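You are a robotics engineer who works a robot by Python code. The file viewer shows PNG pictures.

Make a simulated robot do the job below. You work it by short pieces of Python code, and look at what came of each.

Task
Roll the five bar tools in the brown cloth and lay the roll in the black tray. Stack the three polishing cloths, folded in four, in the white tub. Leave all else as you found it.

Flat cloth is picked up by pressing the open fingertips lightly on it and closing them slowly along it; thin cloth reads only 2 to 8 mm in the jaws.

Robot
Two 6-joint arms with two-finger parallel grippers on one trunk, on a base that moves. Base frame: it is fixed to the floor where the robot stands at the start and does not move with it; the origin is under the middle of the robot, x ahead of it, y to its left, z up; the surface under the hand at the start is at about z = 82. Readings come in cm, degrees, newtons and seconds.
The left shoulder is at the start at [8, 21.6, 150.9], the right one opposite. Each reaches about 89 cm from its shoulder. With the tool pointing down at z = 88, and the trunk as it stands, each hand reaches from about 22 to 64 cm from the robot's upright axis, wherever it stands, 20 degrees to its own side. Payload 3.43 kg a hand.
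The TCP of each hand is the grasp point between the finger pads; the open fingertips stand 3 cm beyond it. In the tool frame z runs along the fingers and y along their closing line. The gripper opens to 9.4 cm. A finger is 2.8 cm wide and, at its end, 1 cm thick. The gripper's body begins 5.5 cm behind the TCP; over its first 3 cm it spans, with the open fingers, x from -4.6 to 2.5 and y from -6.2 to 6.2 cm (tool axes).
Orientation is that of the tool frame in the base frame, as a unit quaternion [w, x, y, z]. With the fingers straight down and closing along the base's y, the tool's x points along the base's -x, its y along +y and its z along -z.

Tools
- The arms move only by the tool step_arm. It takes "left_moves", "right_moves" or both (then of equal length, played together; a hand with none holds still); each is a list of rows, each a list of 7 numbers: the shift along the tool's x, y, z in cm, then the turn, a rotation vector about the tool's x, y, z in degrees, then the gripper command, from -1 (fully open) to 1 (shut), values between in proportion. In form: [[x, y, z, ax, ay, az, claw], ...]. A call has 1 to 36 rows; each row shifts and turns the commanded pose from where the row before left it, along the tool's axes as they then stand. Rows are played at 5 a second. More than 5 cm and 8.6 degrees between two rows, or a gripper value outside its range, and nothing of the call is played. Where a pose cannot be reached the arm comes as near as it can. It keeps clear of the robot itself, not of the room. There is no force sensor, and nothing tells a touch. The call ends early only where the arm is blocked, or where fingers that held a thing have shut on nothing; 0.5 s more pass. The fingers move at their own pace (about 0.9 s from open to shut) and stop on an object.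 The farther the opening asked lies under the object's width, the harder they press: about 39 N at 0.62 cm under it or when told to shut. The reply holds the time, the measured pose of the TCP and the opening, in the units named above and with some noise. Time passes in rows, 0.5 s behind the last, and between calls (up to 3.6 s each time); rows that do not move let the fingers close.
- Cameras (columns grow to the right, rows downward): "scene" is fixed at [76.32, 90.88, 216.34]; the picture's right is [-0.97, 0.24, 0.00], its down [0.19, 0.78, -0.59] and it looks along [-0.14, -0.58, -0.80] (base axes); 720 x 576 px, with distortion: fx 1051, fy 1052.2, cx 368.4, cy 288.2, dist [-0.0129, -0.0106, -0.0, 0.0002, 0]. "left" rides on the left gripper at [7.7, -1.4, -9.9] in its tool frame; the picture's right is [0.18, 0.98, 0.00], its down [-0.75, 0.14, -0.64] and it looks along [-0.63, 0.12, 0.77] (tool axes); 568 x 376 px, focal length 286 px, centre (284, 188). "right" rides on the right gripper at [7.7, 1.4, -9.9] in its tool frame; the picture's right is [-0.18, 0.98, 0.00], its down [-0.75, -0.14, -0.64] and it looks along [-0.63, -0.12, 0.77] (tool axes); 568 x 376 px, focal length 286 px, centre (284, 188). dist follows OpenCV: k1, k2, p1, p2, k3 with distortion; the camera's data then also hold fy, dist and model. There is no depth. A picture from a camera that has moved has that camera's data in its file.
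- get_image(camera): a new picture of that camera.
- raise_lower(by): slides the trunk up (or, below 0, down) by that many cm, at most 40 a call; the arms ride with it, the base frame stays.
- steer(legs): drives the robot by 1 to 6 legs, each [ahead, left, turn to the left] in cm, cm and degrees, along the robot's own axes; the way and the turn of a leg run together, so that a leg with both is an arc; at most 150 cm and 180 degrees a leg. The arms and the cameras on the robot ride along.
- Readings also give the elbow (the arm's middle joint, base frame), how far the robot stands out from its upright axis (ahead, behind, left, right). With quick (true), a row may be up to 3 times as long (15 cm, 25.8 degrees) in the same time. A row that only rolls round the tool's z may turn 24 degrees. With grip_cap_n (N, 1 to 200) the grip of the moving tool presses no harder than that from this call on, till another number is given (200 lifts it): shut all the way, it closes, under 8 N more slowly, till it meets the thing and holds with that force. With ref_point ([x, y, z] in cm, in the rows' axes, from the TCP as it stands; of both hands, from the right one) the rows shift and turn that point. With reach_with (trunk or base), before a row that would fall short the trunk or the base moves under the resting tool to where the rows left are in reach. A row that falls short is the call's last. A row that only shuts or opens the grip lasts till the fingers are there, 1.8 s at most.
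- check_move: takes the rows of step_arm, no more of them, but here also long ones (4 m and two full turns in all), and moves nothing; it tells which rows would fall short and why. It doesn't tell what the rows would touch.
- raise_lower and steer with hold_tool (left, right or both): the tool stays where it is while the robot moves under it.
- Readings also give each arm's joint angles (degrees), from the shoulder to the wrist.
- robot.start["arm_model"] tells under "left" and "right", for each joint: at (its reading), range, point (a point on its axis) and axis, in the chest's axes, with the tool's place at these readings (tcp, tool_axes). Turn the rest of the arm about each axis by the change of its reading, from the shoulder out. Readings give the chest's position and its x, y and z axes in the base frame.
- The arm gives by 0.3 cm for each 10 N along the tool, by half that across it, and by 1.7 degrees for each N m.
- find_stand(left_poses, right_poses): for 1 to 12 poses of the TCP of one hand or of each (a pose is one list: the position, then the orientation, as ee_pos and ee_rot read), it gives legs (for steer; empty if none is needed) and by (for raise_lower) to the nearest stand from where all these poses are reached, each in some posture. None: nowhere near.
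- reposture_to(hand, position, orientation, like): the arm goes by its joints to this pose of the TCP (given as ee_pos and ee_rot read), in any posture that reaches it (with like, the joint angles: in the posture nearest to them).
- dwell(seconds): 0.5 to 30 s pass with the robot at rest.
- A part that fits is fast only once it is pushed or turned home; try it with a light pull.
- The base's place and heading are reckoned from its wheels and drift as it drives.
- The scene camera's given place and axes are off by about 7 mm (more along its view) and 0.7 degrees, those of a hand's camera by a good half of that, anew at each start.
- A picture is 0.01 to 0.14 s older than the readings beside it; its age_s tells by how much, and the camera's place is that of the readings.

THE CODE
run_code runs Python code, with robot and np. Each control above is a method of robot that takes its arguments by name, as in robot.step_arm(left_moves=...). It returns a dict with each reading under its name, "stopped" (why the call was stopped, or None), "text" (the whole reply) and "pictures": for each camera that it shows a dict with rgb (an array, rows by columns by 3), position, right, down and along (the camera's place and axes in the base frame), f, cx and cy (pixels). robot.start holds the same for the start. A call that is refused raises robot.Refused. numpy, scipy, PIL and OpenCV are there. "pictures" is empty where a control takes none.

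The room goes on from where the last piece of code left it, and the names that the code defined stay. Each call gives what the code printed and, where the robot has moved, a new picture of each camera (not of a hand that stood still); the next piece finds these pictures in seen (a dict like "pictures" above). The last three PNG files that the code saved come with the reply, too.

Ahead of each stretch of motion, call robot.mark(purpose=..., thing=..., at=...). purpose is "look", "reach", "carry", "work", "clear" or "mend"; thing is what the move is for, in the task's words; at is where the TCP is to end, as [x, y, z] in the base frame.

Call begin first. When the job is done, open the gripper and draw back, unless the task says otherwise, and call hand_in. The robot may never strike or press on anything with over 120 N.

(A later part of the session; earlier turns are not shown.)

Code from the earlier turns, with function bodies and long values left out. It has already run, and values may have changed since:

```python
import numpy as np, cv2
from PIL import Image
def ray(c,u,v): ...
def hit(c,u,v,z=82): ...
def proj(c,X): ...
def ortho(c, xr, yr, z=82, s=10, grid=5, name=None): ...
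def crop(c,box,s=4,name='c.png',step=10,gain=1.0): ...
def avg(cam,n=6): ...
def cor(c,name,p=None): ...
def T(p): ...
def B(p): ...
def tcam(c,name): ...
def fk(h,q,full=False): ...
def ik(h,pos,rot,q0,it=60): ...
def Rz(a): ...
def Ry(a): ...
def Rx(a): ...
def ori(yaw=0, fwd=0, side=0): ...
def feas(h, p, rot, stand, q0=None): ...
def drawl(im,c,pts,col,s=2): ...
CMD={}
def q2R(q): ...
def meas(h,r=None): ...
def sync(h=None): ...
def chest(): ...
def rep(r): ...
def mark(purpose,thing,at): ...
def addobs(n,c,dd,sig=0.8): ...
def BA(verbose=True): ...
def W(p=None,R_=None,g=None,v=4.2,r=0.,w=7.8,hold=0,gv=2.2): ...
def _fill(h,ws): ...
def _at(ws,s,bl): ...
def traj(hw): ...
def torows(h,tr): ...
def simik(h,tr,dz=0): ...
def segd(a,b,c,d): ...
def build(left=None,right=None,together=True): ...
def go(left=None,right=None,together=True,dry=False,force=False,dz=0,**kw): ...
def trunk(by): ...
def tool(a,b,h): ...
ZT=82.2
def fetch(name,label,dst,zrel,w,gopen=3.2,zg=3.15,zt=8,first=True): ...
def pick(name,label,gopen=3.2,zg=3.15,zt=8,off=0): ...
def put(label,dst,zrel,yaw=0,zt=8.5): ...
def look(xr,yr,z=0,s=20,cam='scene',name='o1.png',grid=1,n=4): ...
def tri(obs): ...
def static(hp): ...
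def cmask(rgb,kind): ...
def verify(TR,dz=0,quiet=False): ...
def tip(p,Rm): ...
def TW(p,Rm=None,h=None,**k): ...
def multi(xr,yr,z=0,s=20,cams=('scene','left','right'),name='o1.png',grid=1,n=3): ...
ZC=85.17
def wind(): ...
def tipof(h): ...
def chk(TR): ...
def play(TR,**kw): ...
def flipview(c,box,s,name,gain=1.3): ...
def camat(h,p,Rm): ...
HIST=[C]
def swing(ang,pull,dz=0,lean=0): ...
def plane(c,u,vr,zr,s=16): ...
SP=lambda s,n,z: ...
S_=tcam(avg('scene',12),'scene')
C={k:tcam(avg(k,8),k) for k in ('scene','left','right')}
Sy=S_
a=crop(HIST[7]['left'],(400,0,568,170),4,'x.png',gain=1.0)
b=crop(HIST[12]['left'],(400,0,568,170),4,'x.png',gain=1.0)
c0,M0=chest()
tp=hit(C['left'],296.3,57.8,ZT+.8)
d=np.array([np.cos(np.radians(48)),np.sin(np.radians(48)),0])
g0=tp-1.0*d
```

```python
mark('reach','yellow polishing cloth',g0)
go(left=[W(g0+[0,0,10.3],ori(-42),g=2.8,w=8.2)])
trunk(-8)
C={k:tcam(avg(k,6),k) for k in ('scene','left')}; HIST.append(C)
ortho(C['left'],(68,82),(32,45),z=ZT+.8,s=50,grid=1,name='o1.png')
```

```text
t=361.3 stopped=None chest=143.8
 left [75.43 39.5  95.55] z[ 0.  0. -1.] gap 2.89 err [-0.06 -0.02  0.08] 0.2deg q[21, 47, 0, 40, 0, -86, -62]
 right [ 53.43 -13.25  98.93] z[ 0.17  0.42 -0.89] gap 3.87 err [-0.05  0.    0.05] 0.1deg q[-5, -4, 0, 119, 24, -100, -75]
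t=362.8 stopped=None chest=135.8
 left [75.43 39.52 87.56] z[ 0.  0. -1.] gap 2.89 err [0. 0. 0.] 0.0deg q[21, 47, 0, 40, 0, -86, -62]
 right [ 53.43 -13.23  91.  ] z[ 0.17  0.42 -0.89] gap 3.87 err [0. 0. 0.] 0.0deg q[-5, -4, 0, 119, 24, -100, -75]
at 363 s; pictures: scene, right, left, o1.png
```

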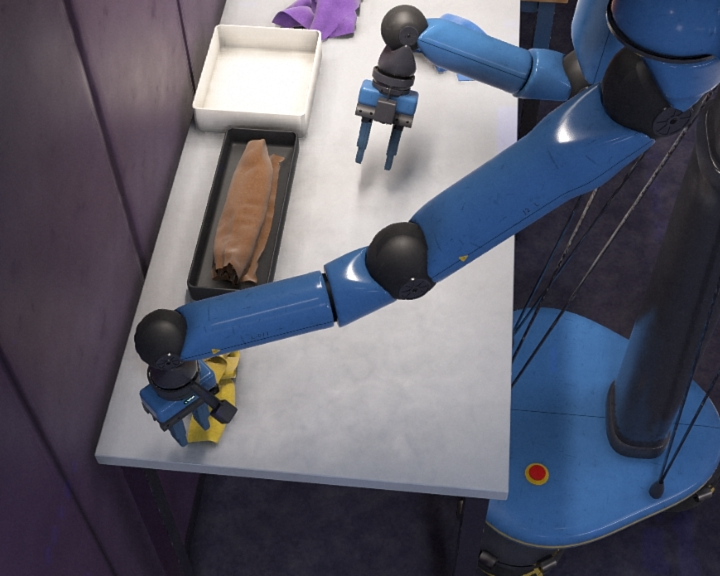

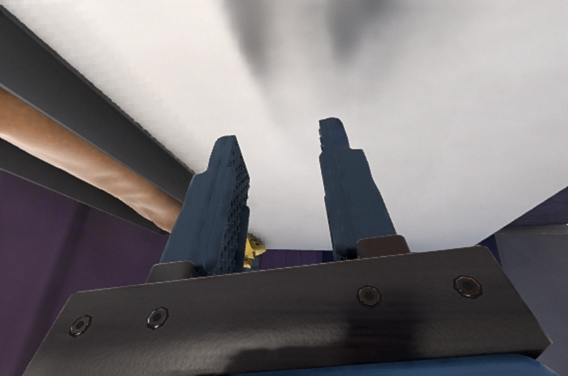

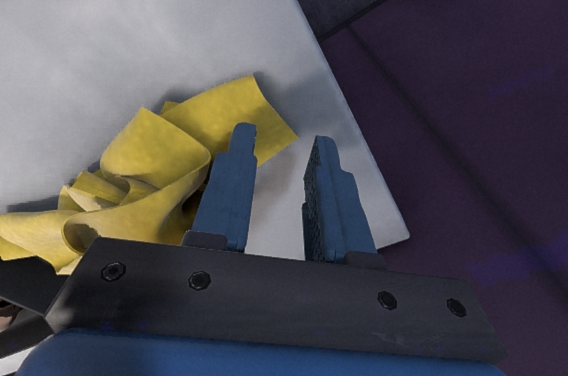

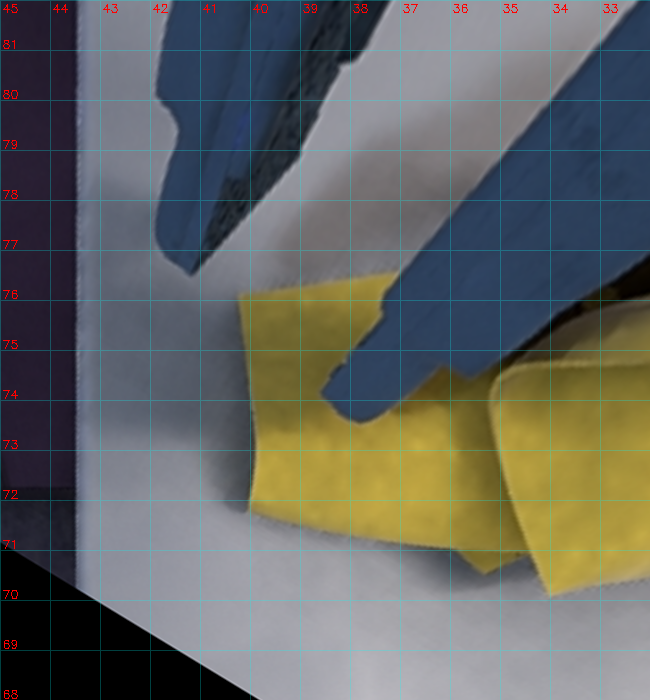

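```python
g0=np.array([76.1,40.2,0])-1.1*d; g0[2]=ZC
r=go(left=[W(g0+[0,0,.7],ori(-42),v=1.7),W(g0+[0,0,-.15],v=.5),W(g0-1.25*d+[0,0,-.15],g=0,gv=.62,hold=2)])
```

```text
t=365.3 stopped=None chest=135.8
 left [74.65 38.51 85.42] z[ 0. -0. -1.] gap 0.00 err [0.12 0.06 0.4 ] 0.3deg q[20, 45, 0, 40, 0, -84, -62]
 right [ 53.38 -13.25  90.95] z[ 0.17  0.42 -0.89] gap 3.87 err [-0.06 -0.02 -0.05] 0.0deg q[-5, -4, 0, 119, 24, -100, -75]
at 365 s; pictures: scene, left
```

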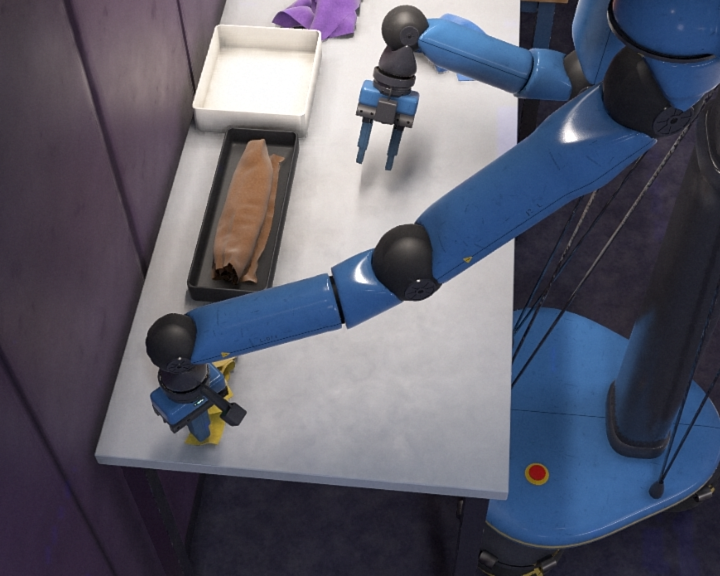

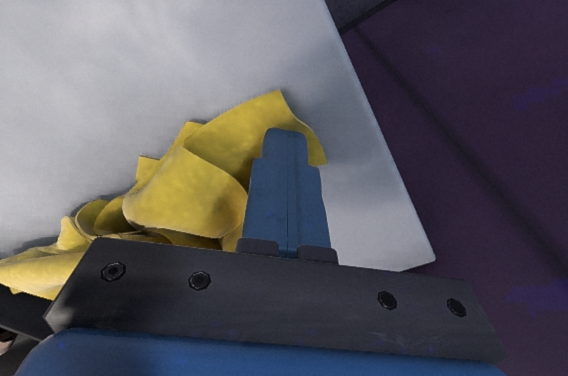

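```python
C={k:tcam(avg(k,8),k) for k in ('scene','left')}; HIST.append(C)
crop(C['left'],(170,70,350,220),6,'a.png',gain=1.1)
crop(C['scene'],(170,390,250,455),12,'b.png',gain=1.1)
ortho(C['left'],(68,82),(32,45),z=ZT+.5,s=50,grid=1,name='o1.png')
```

```text
at 365 s; pictures: a.png, b.png, o1.png
```

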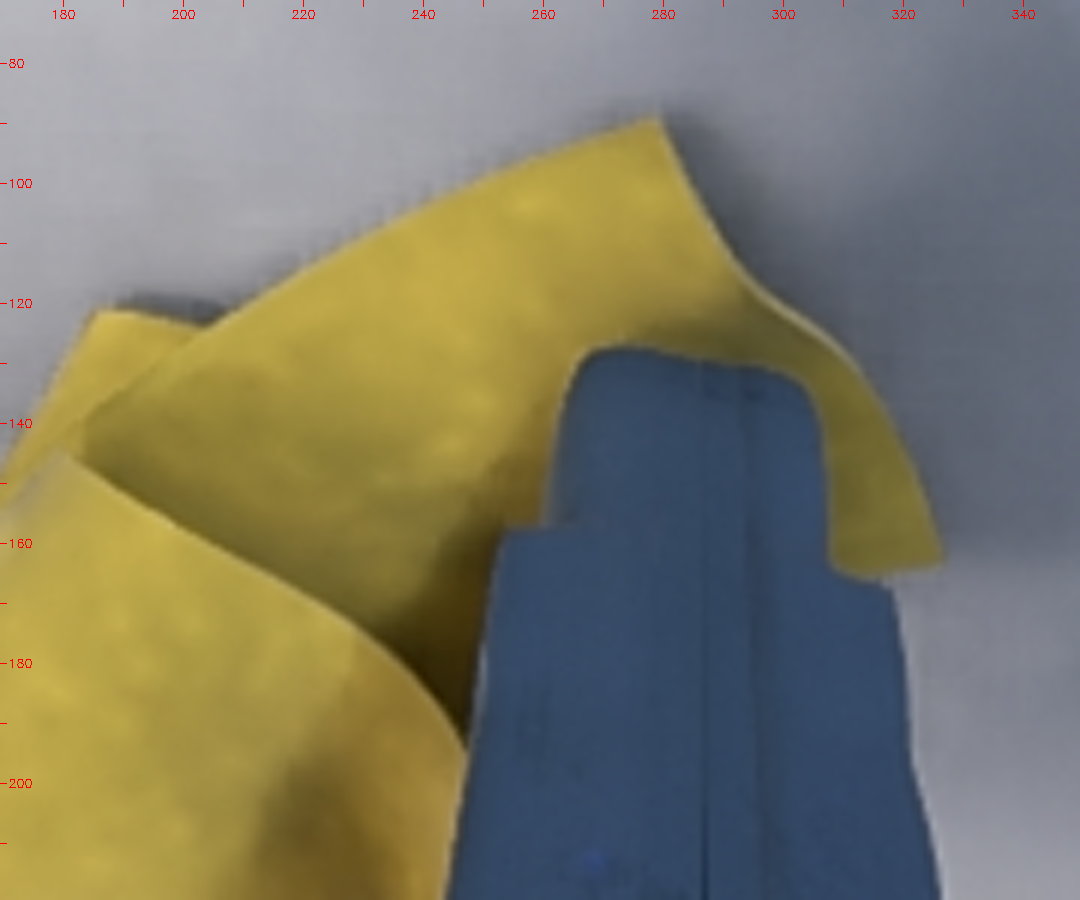

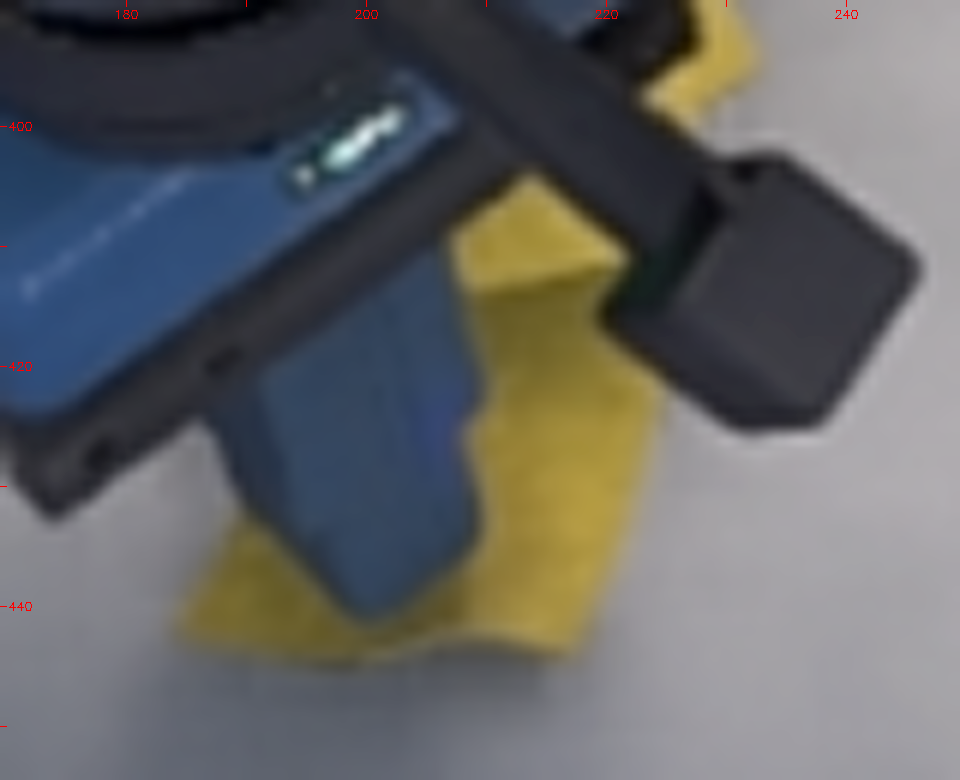

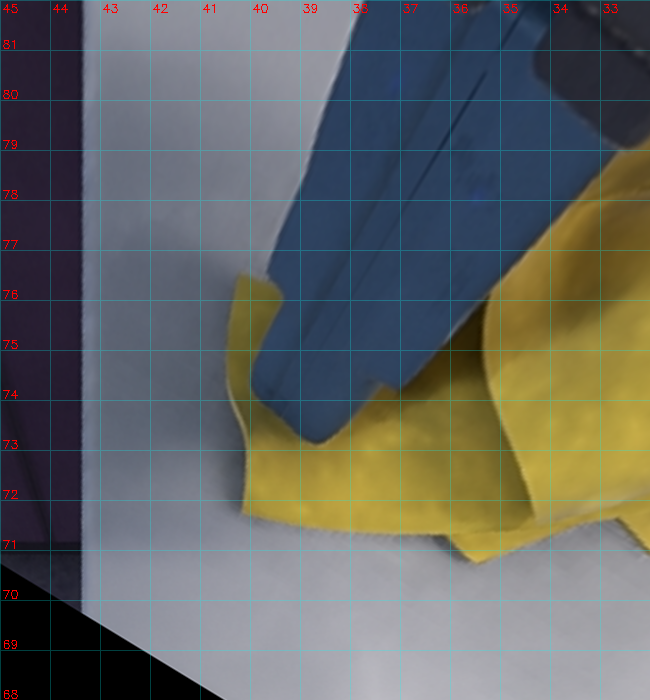

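```python
mark('mend','yellow polishing cloth',(75.15,37,ZC))
p0=CMD['left'][0]; Rp=ori(0,0,-2.5)
r=go(left=[W(p0+[0,0,1.6],v=1.7,r=.7),W((75.1,38.25,ZC+1.3),Rp,g=2.9,w=8.2),W((75.1,38.25,ZC-.18),v=.6),W((75.1,36.95,ZC-.18),g=0,gv=.55,hold=2)])
```

```text
t=369.4 stopped=None chest=135.8
 left [75.2  37.02 85.41] z[-0.   -0.04 -1.  ] gap 0.00 err [0.1  0.07 0.42] 0.2deg q[19, 46, 0, 37, 2, -84, -19]
 right [ 53.33 -13.26  90.97] z[ 0.17  0.42 -0.89] gap 3.87 err [-0.11 -0.03 -0.03] 0.0deg q[-5, -4, 0, 119, 24, -100, -75]
at 369 s; pictures: scene, left
```

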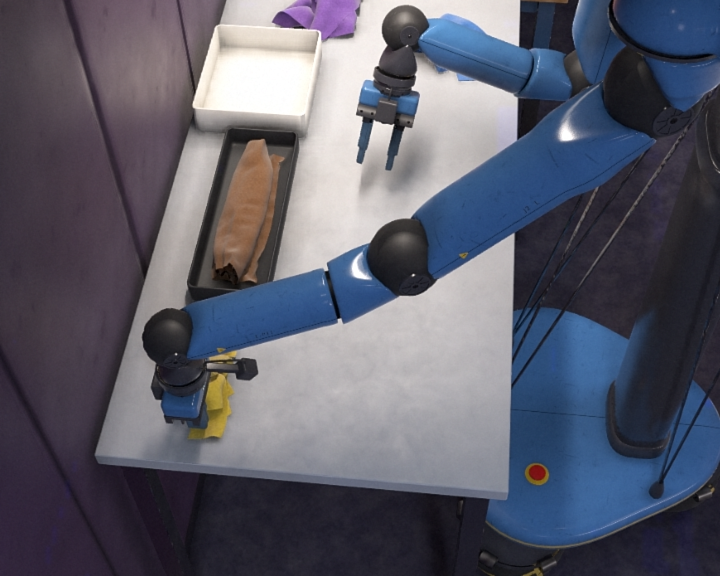

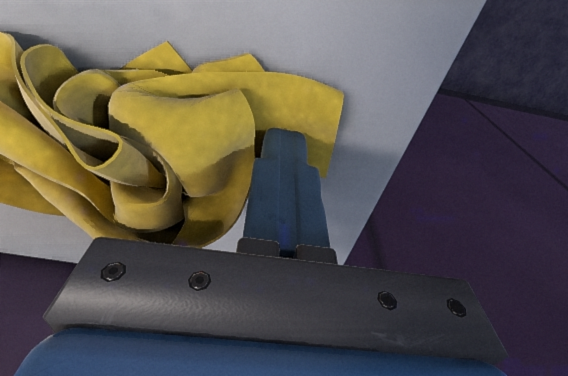

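```python
C={k:tcam(avg(k,8),k) for k in ('scene','left')}; HIST.append(C)
crop(C['left'],(0,20,370,260),3,'a.png',gain=1.1)
crop(C['scene'],(170,390,250,455),12,'b.png',gain=1.1)
ortho(C['left'],(68,82),(30,45),z=ZT+.4,s=50,grid=1,name='o1.png')
```

```text
at 369 s; pictures: a.png, b.png, o1.png
```

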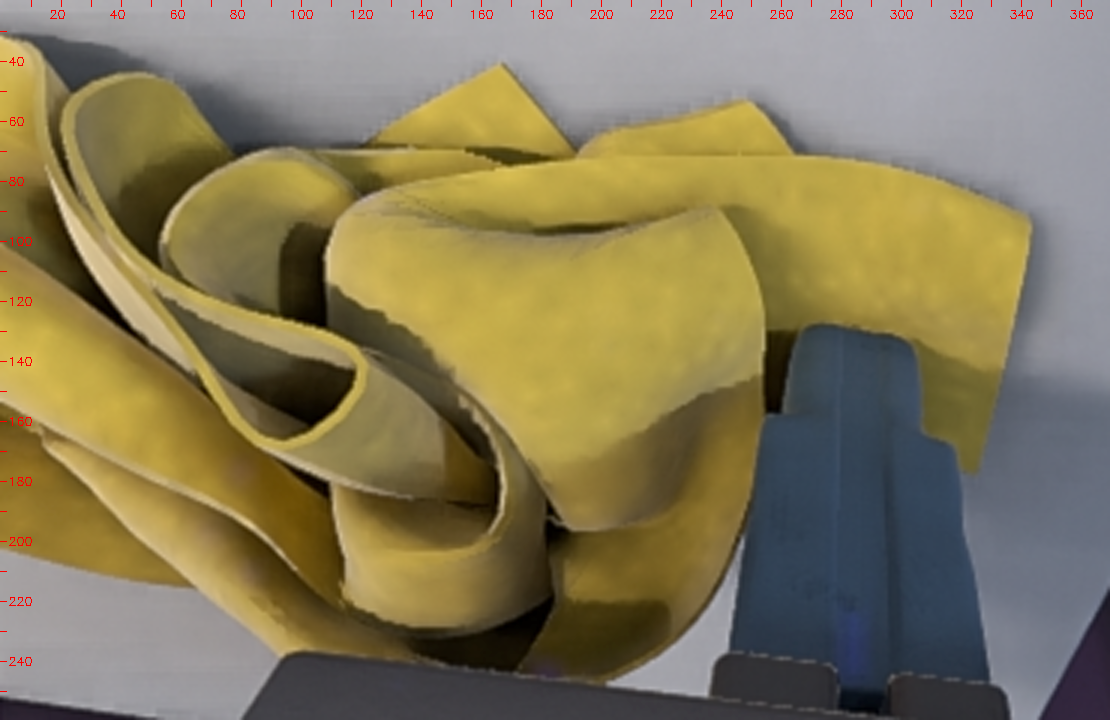

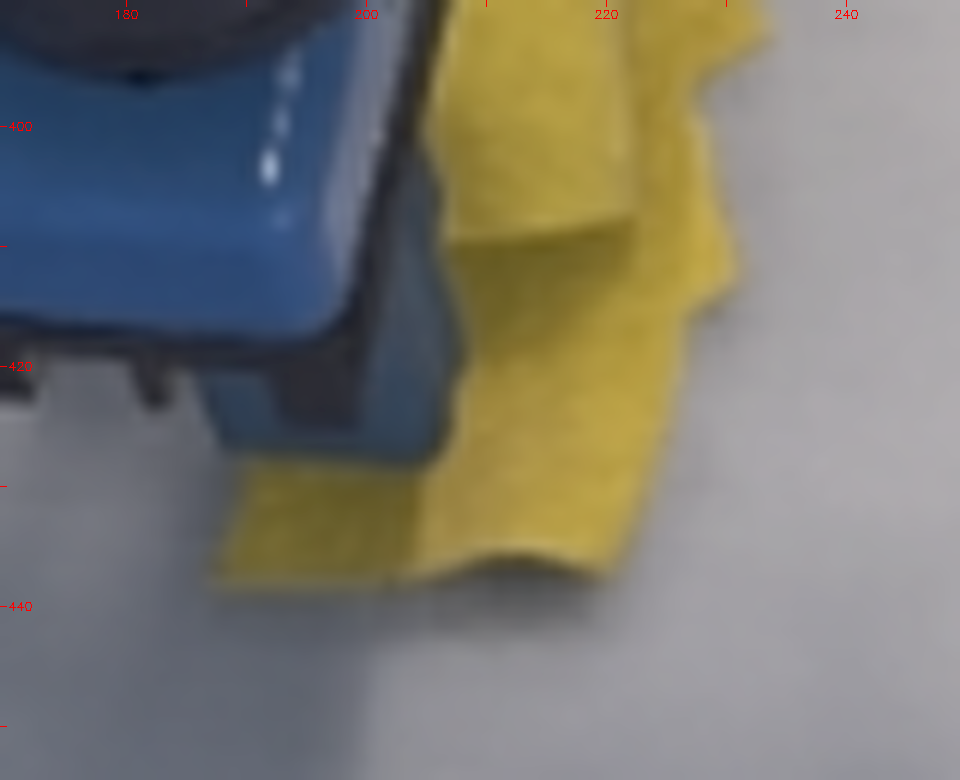

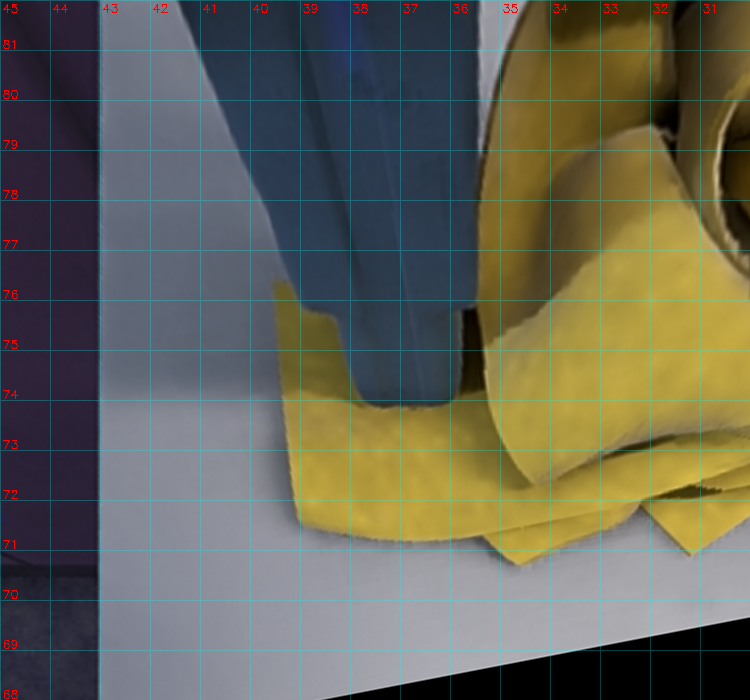

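```python
mark('mend','yellow polishing cloth',(72.6,38,ZC))
p0=CMD['left'][0]; Rp=ori(-90,-1)
r=go(left=[W(p0+[0,.3,2.0],v=2,r=.9),W((73.35,38.1,ZC+2.0),Rp,g=5.1,w=8.4),W((73.35,38.1,ZC+.5),v=1.5),W((73.35,38.1,ZC-.2),v=.7),W((72.3,38.1,ZC-.2),g=0,gv=.75,hold=2)])
```

```text
t=375.3 stopped=None chest=135.8
 left [72.47 38.07 85.4 ] z[-0.01 -0.01 -1.  ] gap 0.94 err [ 0.17 -0.03  0.43] 0.6deg q[20, 39, 0, 50, 0, -90, -110]
 right [ 53.36 -13.28  90.95] z[ 0.17  0.42 -0.89] gap 3.87 err [-0.08 -0.05 -0.05] 0.0deg q[-5, -4, 0, 119, 24, -100, -75]
at 375 s; pictures: scene, left
```

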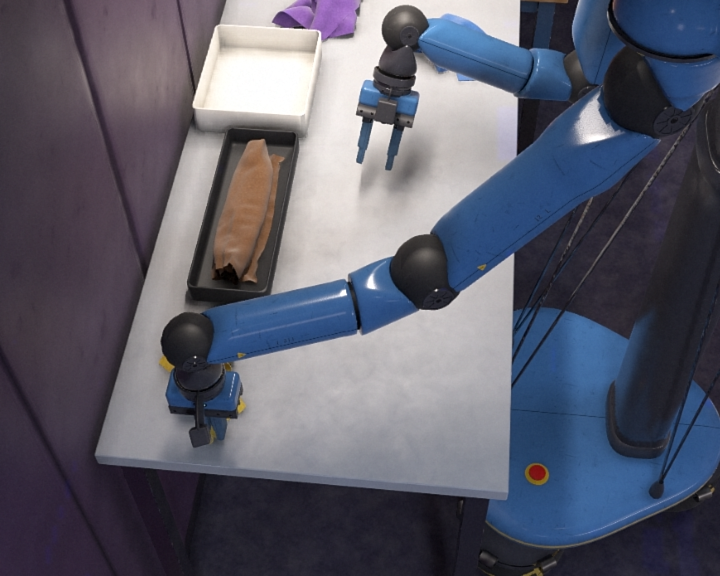

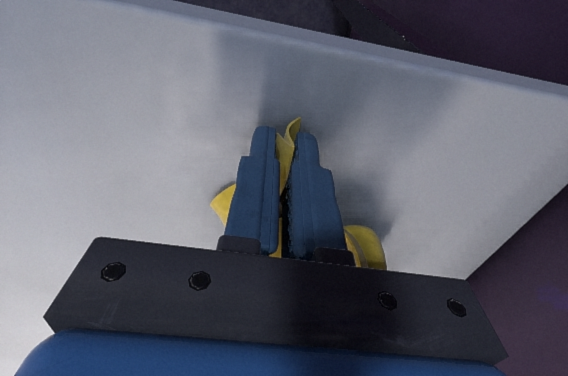

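```python
mark('carry','yellow polishing cloth',(58,14,ZT+47))
Lw=[TW((68,36,ZT+12),ori(-90,18),r=5),TW((62,29,ZT+24),ori(-90,45),r=6),TW((60,14,ZT+31),ori(-90,62))]
Rw=[W(hold=4),TW((52,-10,ZT+9),ori(90,15,50),g=5,w=6)]
TR=go(left=Lw,right=Rw,together=False,dry=True); chk(TR)
```

```text
left rows 12 ik miss 2.51cm 1.8deg @11 max dq 17 j6 min -104 j4 min 61 elbow zmin 99 body low 10.0 qend [-14, -3, 0, 147, -14, -83, -82]
right rows 12 ik miss 0.00cm 0.0deg @0 max dq 5 j6 min -100 j4 min 118 elbow zmin 99 body low 8.4 qend [5, -12, 0, 119, 50, -91, -80]
arm-arm clearance 27.2 @11
left hand would fall short: row 10, 11, 12 (row 10: joint 3 at its end (1 is at the shoulder); short by 2.7 cm and 3.0 degrees; the last pose is in reach with the trunk moved by 10.0 cm; with reach_with the robot looks for a place from which the rows are in reach)
at 375 s; pictures: scene
```

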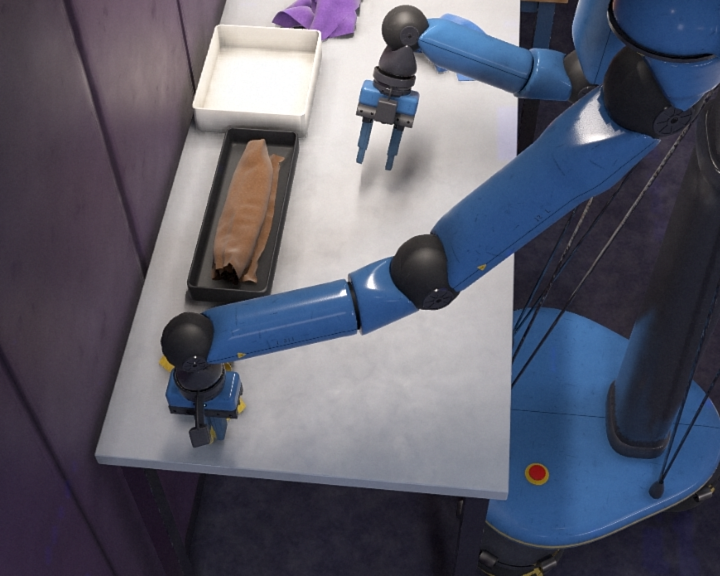

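```python
Lw=[TW((68,36,ZT+12),ori(-90,18),r=5),TW((63,30,ZT+23),ori(-90,40),r=6),TW((63,14,ZT+31),ori(-90,55))]
Rw=[W(hold=4),TW((54,-10,ZT+9),ori(90,15,50),g=5,w=6)]
TR=go(left=Lw,right=Rw,together=False,dry=True); play(TR)
trunk(15)
C={k:tcam(avg(k,6),k) for k in ('scene','left','right')}; HIST.append(C)
```

```text
left rows 12 ik miss 0.01cm 0.0deg @1 max dq 17 j6 min -105 j4 min 61 elbow zmin 100 body low 10.0 qend [-10, 6, 0, 146, -8, -98, -85]
right rows 12 ik miss 0.00cm 0.0deg @0 max dq 5 j6 min -100 j4 min 117 elbow zmin 99 body low 8.4 qend [5, -9, 0, 117, 50, -91, -80]
arm-arm clearance 27.9 @11
t=378.2 stopped=None chest=135.8
 left [ 60.53  14.   115.08] z[ 0.82 -0.   -0.58] gap 0.29 err [-0.01 -0.    0.16] 0.4deg q[-10, 7, 0, 147, -8, -99, -85]
 right [ 53.18 -12.25  93.02] z[ 0.26  0.74 -0.62] gap 4.97 err [-0.04 -0.03 -0.04] 0.1deg q[5, -9, 0, 117, 50, -91, -80]
t=380.7 stopped=None chest=150.8
 left [ 60.54  14.06 129.96] z[ 0.82 -0.01 -0.58] gap 0.29 err [0. 0. 0.] 0.0deg q[-10, 6, 0, 146, -8, -98, -85]
 right [ 53.2  -12.26 107.96] z[ 0.26  0.74 -0.62] gap 4.97 err [0. 0. 0.] 0.0deg q[5, -9, 0, 117, 50, -91, -80]
at 384 s; pictures: scene, right, left
```

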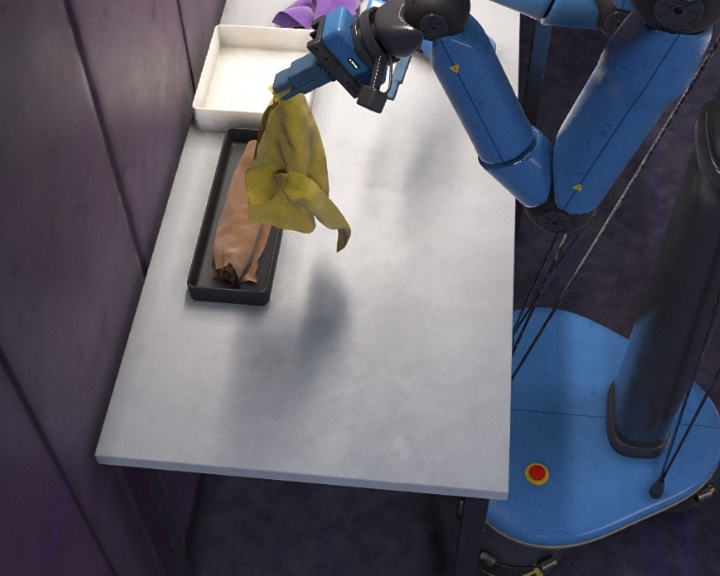

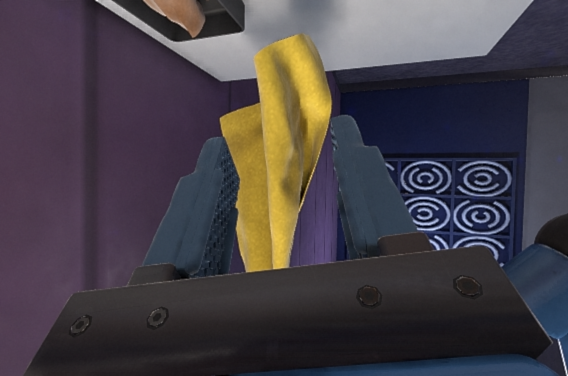

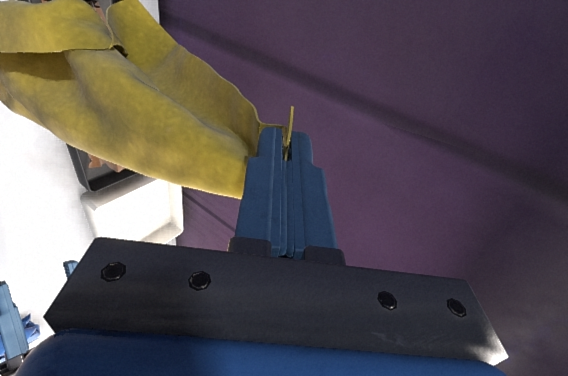

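```python
C={k:tcam(avg(k,8),k) for k in ('scene','left','right')}; HIST.append(C)
crop(C['scene'],(230,75,365,265),6,'a.png',gain=1.4)
crop(C['right'],(200,20,350,280),4,'b.png',gain=1.1)
crop(C['left'],(0,0,320,220),4,'c.png',gain=1.2)
```

```text
at 384 s; pictures: a.png, b.png, c.png
```

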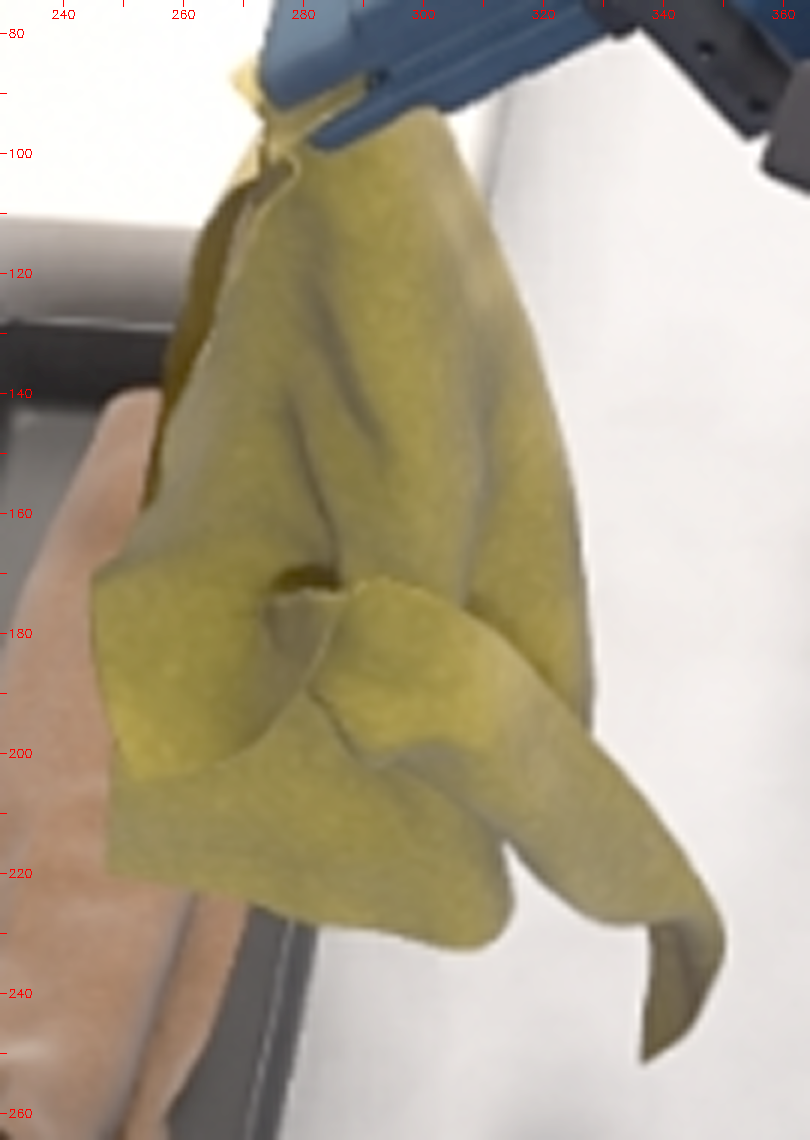

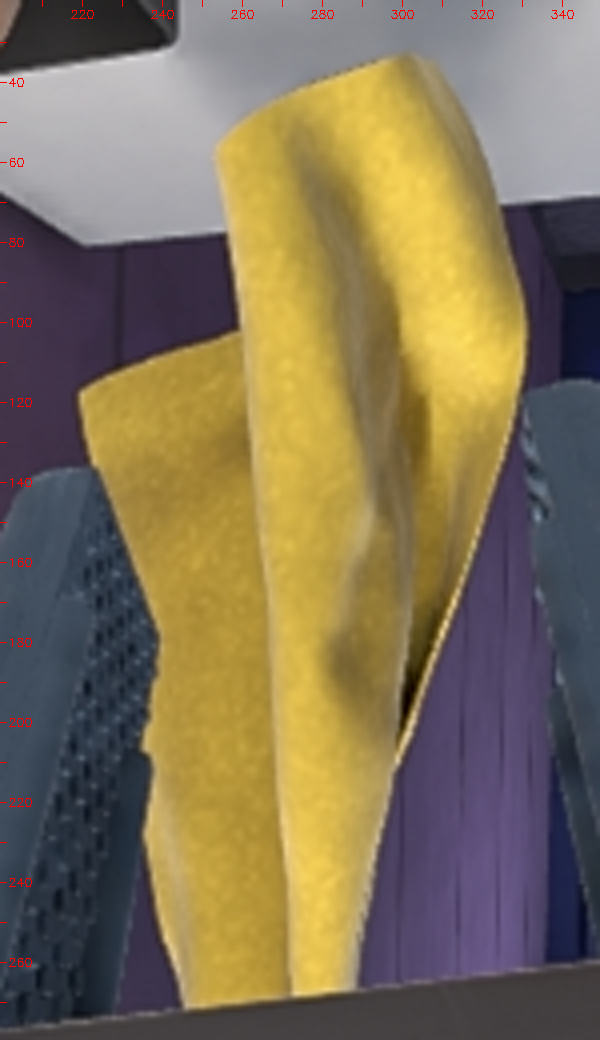

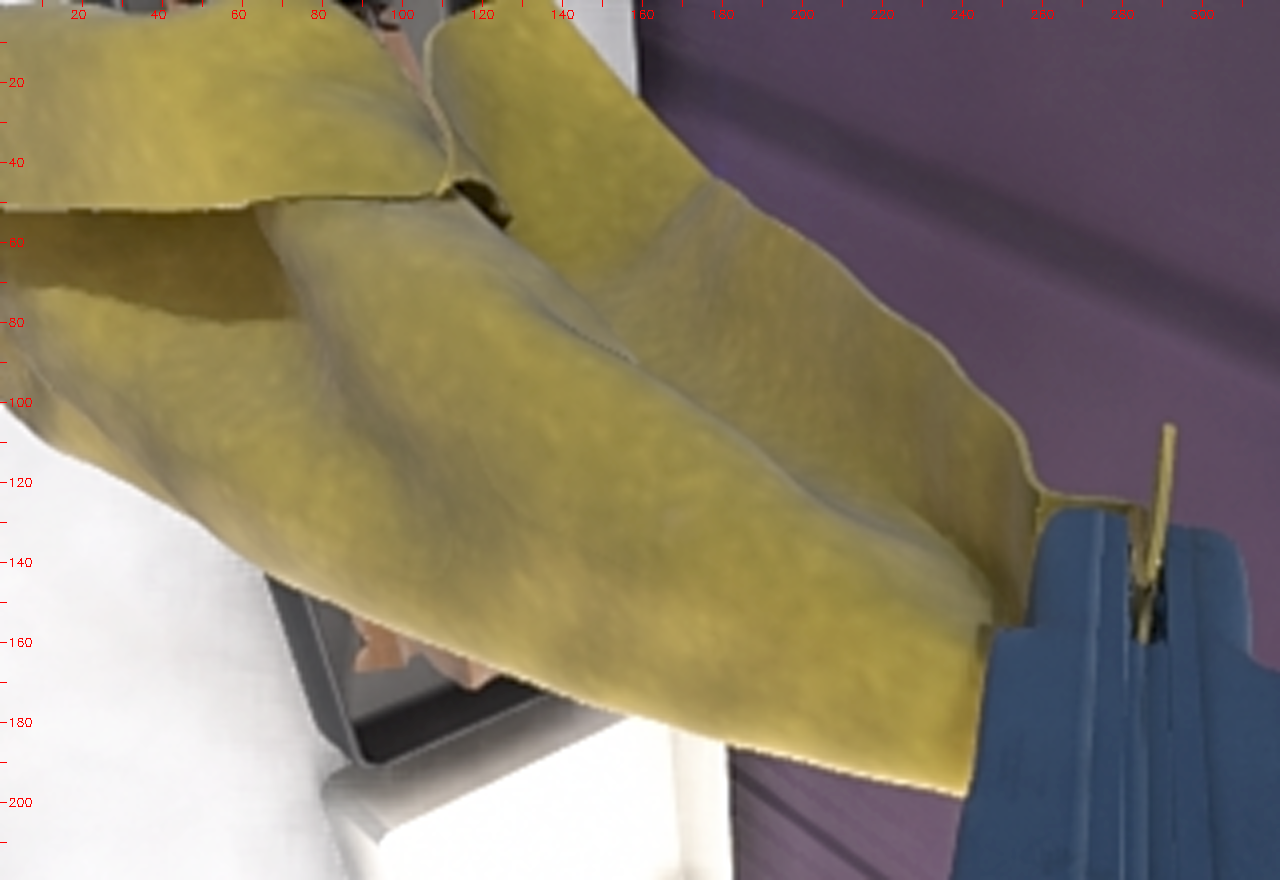

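```python
def match(ca,pa,cb,pb,tol=4):
    for ka,a_ in pa.items():
        for kb,b_ in pb.items():
            x,res=tri([(ca,a_),(cb,b_)]); e=np.abs(np.array(res)).max()
            if e<tol: print(ka,kb,(x-[0,0,ZT]).round(1),'res',round(e,1))
PS=dict(A=(247,219),B=(310,232),D=(337,251),D2=(350,232),E=(250,204),F=(245,170),S=(285,173),G=(292,202))
match(C['scene'],PS,C['left'],dict(S=(111,47),F=(177,44)),6)
match(C['scene'],PS,C['right'],dict(a=(220,118),b=(254,55),c=(302,33),d=(331,105)),8)
```

```text
A S [71.3  9.1 14.9] res 3.2
E S [69.8 10.2 19. ] res 2.7
F F [68.7 14.3 30.9] res 0.7
S S [63.1 14.6 31. ] res 0.0
A a [70.4 11.5 17.4] res 0.4
B b [62.7  7.4 11. ] res 7.2
D c [58.   9.1  8.5] res 3.1
D d [56.1 15.2 15.6] res 3.4
D2 c [56.7  6.2  9.9] res 7.8
D2 d [55.1 11.9 16.4] res 0.5
E a [69.8  9.6 18.1] res 3.2
S a [65.7  3.6 19.3] res 0.1
at 384 s; pictures: none, as the robot has not moved
```

```python
def aim(az,pitch,roll=0): return Rz(az)@ori(0,90-pitch)@Rz(roll)
for h in(12,15,18,21): print(h,hit(C['scene'],337,251,ZT+h).round(1),proj(C['right'],hit(C['scene'],337,251,ZT+h)).round(0))
mark('reach','yellow polishing cloth',(55,15,ZT+17))
TR=go(right=[TW((47.5,6,ZT+20),aim(45,25),g=5)],dry=True); play(TR)
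C={k:tcam(avg(k,6),k) for k in ('scene','left','right')}; HIST.append(C)
crop(C['right'],(130,0,430,290),3,'b.png',gain=1.1)
```

```text
12 [57.1 12.1 94.2] [317.  71.]
15 [56.7 14.5 97.2] [323. 100.]
18 [ 56.3  17.  100.2] [328. 126.]
21 [ 55.8  19.4 103.2] [333. 149.]
right rows 6 ik miss 0.01cm 0.0deg @2 max dq 29 j6 min -84 j4 min 113 elbow zmin 115 body low 16.3 qend [-48, -23, 0, 113, -6, -25, 7]
arm-arm clearance 11.8 @5
t=385.8 stopped=None chest=150.9
 left [ 60.58  14.07 130.02] z[ 0.82 -0.   -0.58] gap 0.29 err [0.04 0.   0.06] 0.1deg q[-10, 6, 0, 146, -8, -98, -85]
 right [ 45.57   4.14 103.48] z[ 0.64  0.64 -0.42] gap 4.97 err [-0.    0.06  0.01] 0.2deg q[-48, -23, 0, 113, -6, -25, 7]
at 386 s; pictures: scene, right, b.png
```

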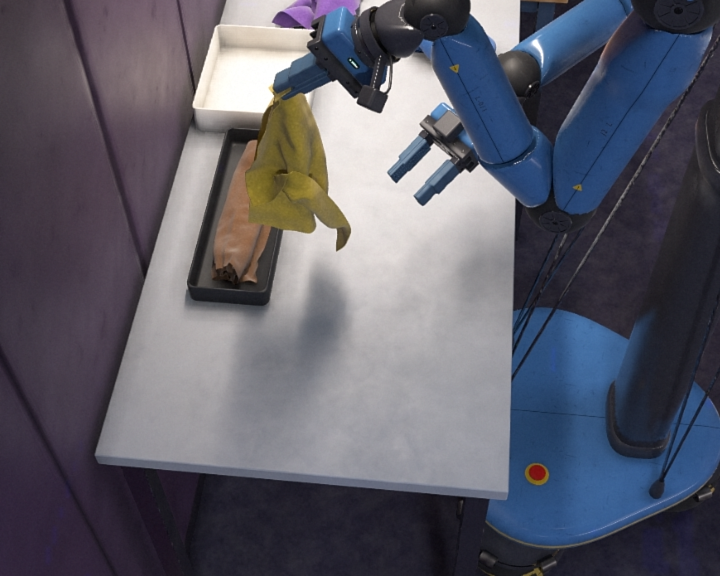

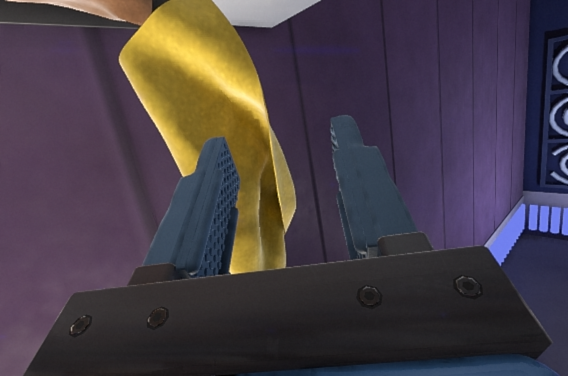

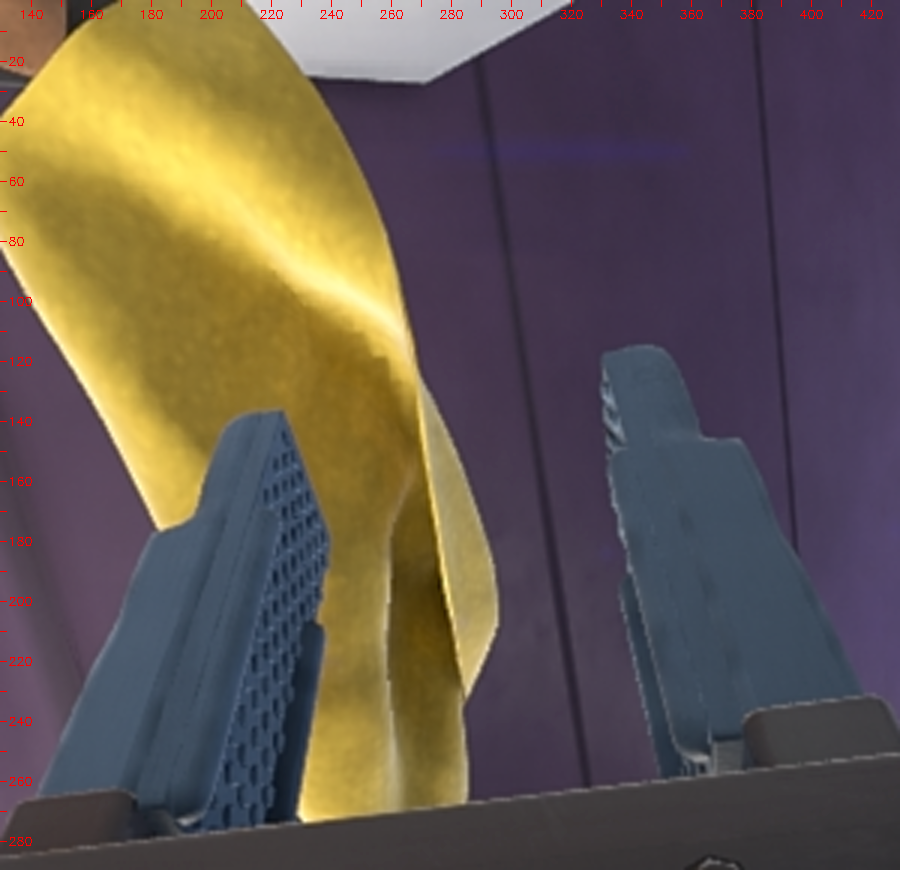

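```python
Ra=HIST[-2]['right']; Rb=C['right']
match(Ra,dict(a=(220,118),b=(254,55),c=(302,33),d=(331,105)),Rb,dict(b=(119,60),d=(265,112),e=(295,205),f=(270,125)),14)
match(C['scene'],PS,Rb,dict(b=(119,60),d=(265,112),e=(295,205),f=(270,125)),6)
# visual hull of the yellow cloth
def hull(cams,ur,vr,zr,color,st=.4):
    Uu,Vv,Zz=np.meshgrid(np.arange(*ur,st),np.arange(*vr,st),np.arange(*zr,st)+ZT,indexing='ij'); X_=np.stack([Uu,Vv,Zz],-1); keep=np.ones(Uu.shape,bool); cnt=np.zeros(Uu.shape,int)
    for c_,m,occ in cams:
        uv=proj(c_,X_); x=np.round(uv[...,0]).astype(int); y=np.round(uv[...,1]).astype(int); H,Wd=m.shape
        ins=(x>=0)&(x<Wd)&(y>=0)&(y<H); x=np.clip(x,0,Wd-1); y=np.clip(y,0,H-1)
        vis=ins&~occ[y,x]; keep&=~vis|m[y,x]; cnt+=vis
    return X_,keep&(cnt>=2)
def ymask(c_):
    hsv=cv2.cvtColor(c_['rgb'],cv2.COLOR_RGB2HSV); return (hsv[...,0]>17)&(hsv[...,0]<35)&(hsv[...,1]>70)
def occm(c_):
    hsv=cv2.cvtColor(c_['rgb'],cv2.COLOR_RGB2HSV); o=(hsv[...,0]>95)&(hsv[...,0]<112)&(hsv[...,1]>50)
    if c_['rgb'].shape[0]==376: o[245:]=True
    return cv2.dilate(o.astype(np.uint8),np.ones((5,5)))>0
cams=[(c_,cv2.dilate(ymask(c_).astype(np.uint8),np.ones((5,5)))>0,occm(c_)) for c_ in(C['scene'],Ra,Rb,C['left'])]
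X_,K=hull(cams,(50,76),(0,26),(4,48),'yellow')
import matplotlib; matplotlib.use('Agg'); import matplotlib.pyplot as plt
fig,axs=plt.subplots(2,5,figsize=(16,7))
for a_,h in zip(axs.ravel(),(8,10,12,15,18,21,25,29,33,40)):
    k=int((h-4)/.4); a_.imshow(K[:,:,k],origin='lower',extent=(0,26,50,76)); a_.invert_xaxis(); a_.set_title('h=%d'%h); a_.grid(alpha=.3)
plt.tight_layout(); plt.savefig('a.png',dpi=80); plt.close()
```

```text
a d [79.4 28.2 15.8] res 11.3
b b [61.8  3.5 12.8] res 2.9
c b [56.3  1.7 13.2] res 11.7
d d [54.7 10.6 17.5] res 9.2
A b [72.1  5.8 10.4] res 1.6
A e [66.9 23.  31.5] res 3.7
B d [60.3 14.7 18.5] res 3.4
B f [60.2 15.3 19.6] res 1.1
E e [66.5 21.8 31.8] res 3.0
G b [65.   3.8 12.3] res 5.1
G e [61.7 18.3 29.5] res 0.6
Traceback (most recent call last):
  File "code139", line 21, in <module>
    import matplotlib; matplotlib.use('Agg'); import matplotlib.pyplot as plt
    ^^^^^^^^^^^^^^^^^
ModuleNotFoundError: No module named 'matplotlib'
at 386 s; pictures: none, as the robot has not moved
```

```python
def slices(K,ur,vr,z0,hs,st=.4,name='a.png',s=4):
    ims=[]
    for h in hs:
        k=int(round((h-z0)/st)); m=K[::-1,::-1,k]; im=np.where(m[...,None],np.array([230,190,30]),np.array([40,40,40])).astype(np.uint8)
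        im=cv2.resize(im,None,fx=s,fy=s,interpolation=cv2.INTER_NEAREST)
        for u in range(int(np.ceil(ur[0]/5)*5),int(ur[1]),5):
            y=int((ur[1]-u)/st*s); cv2.line(im,(0,y),(im.shape[1],y),(90,120,120),1); cv2.putText(im,str(u),(0,y-2),0,.4,(255,80,80),1)
        for v in range(int(np.ceil(vr[0]/5)*5),int(vr[1]),5):
            x=int((vr[1]-v)/st*s); cv2.line(im,(x,0),(x,im.shape[0]),(90,120,120),1); cv2.putText(im,str(v),(x+2,im.shape[0]-4),0,.4,(255,80,80),1)
        cv2.putText(im,'h=%g'%h,(30,16),0,.6,(255,255,255),1); im[:,-1]=255; im[-1]=255; ims.append(im)
    n=len(ims)//2; Image.fromarray(np.concatenate([np.concatenate(ims[:n],1),np.concatenate(ims[n:2*n],1)],0)).save(name)
slices(K,(50,76),(0,26),4,(7,9,11,13,16,19,23,27,31,38))
```

```text
at 386 s; pictures: a.png
```

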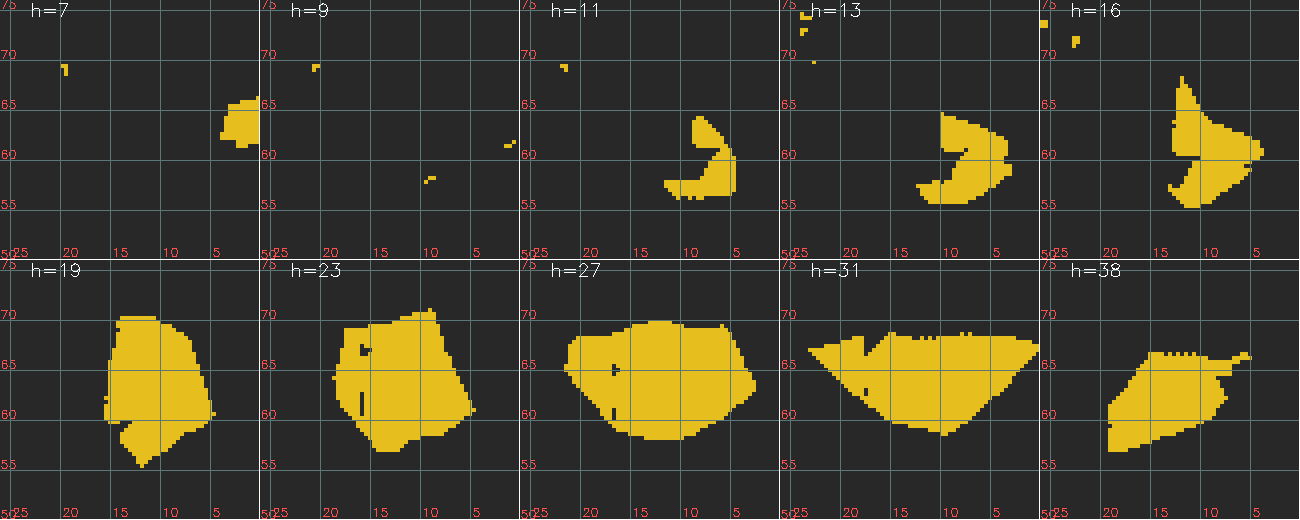

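```python
S_=tcam(avg('scene',24),'scene')
def enh(c_,box,s,name,lo=None,hi=None):
    x0,y0,x1,y1=box; rgb=c_['rgb'].astype(float); sub=rgb[y0:y1,x0:x1]
    g=sub.mean(2); lo=np.percentile(g,2) if lo is None else lo; hi=np.percentile(g,80) if hi is None else hi
    im=np.clip((rgb-lo)/(hi-lo)*200,0,255).astype(np.uint8); im=cv2.addWeighted(im,2,cv2.GaussianBlur(im,(0,0),1.2),-1,0)
    return crop(im,box,s,name)
enh(S_,(238,150,330,225),13,'a.png',20,110)
L_=tcam(avg('left',12),'left'); enh(L_,(0,0,200,110),6,'b.png',20,130)
```

```text
at 386 s; pictures: a.png, b.png
```

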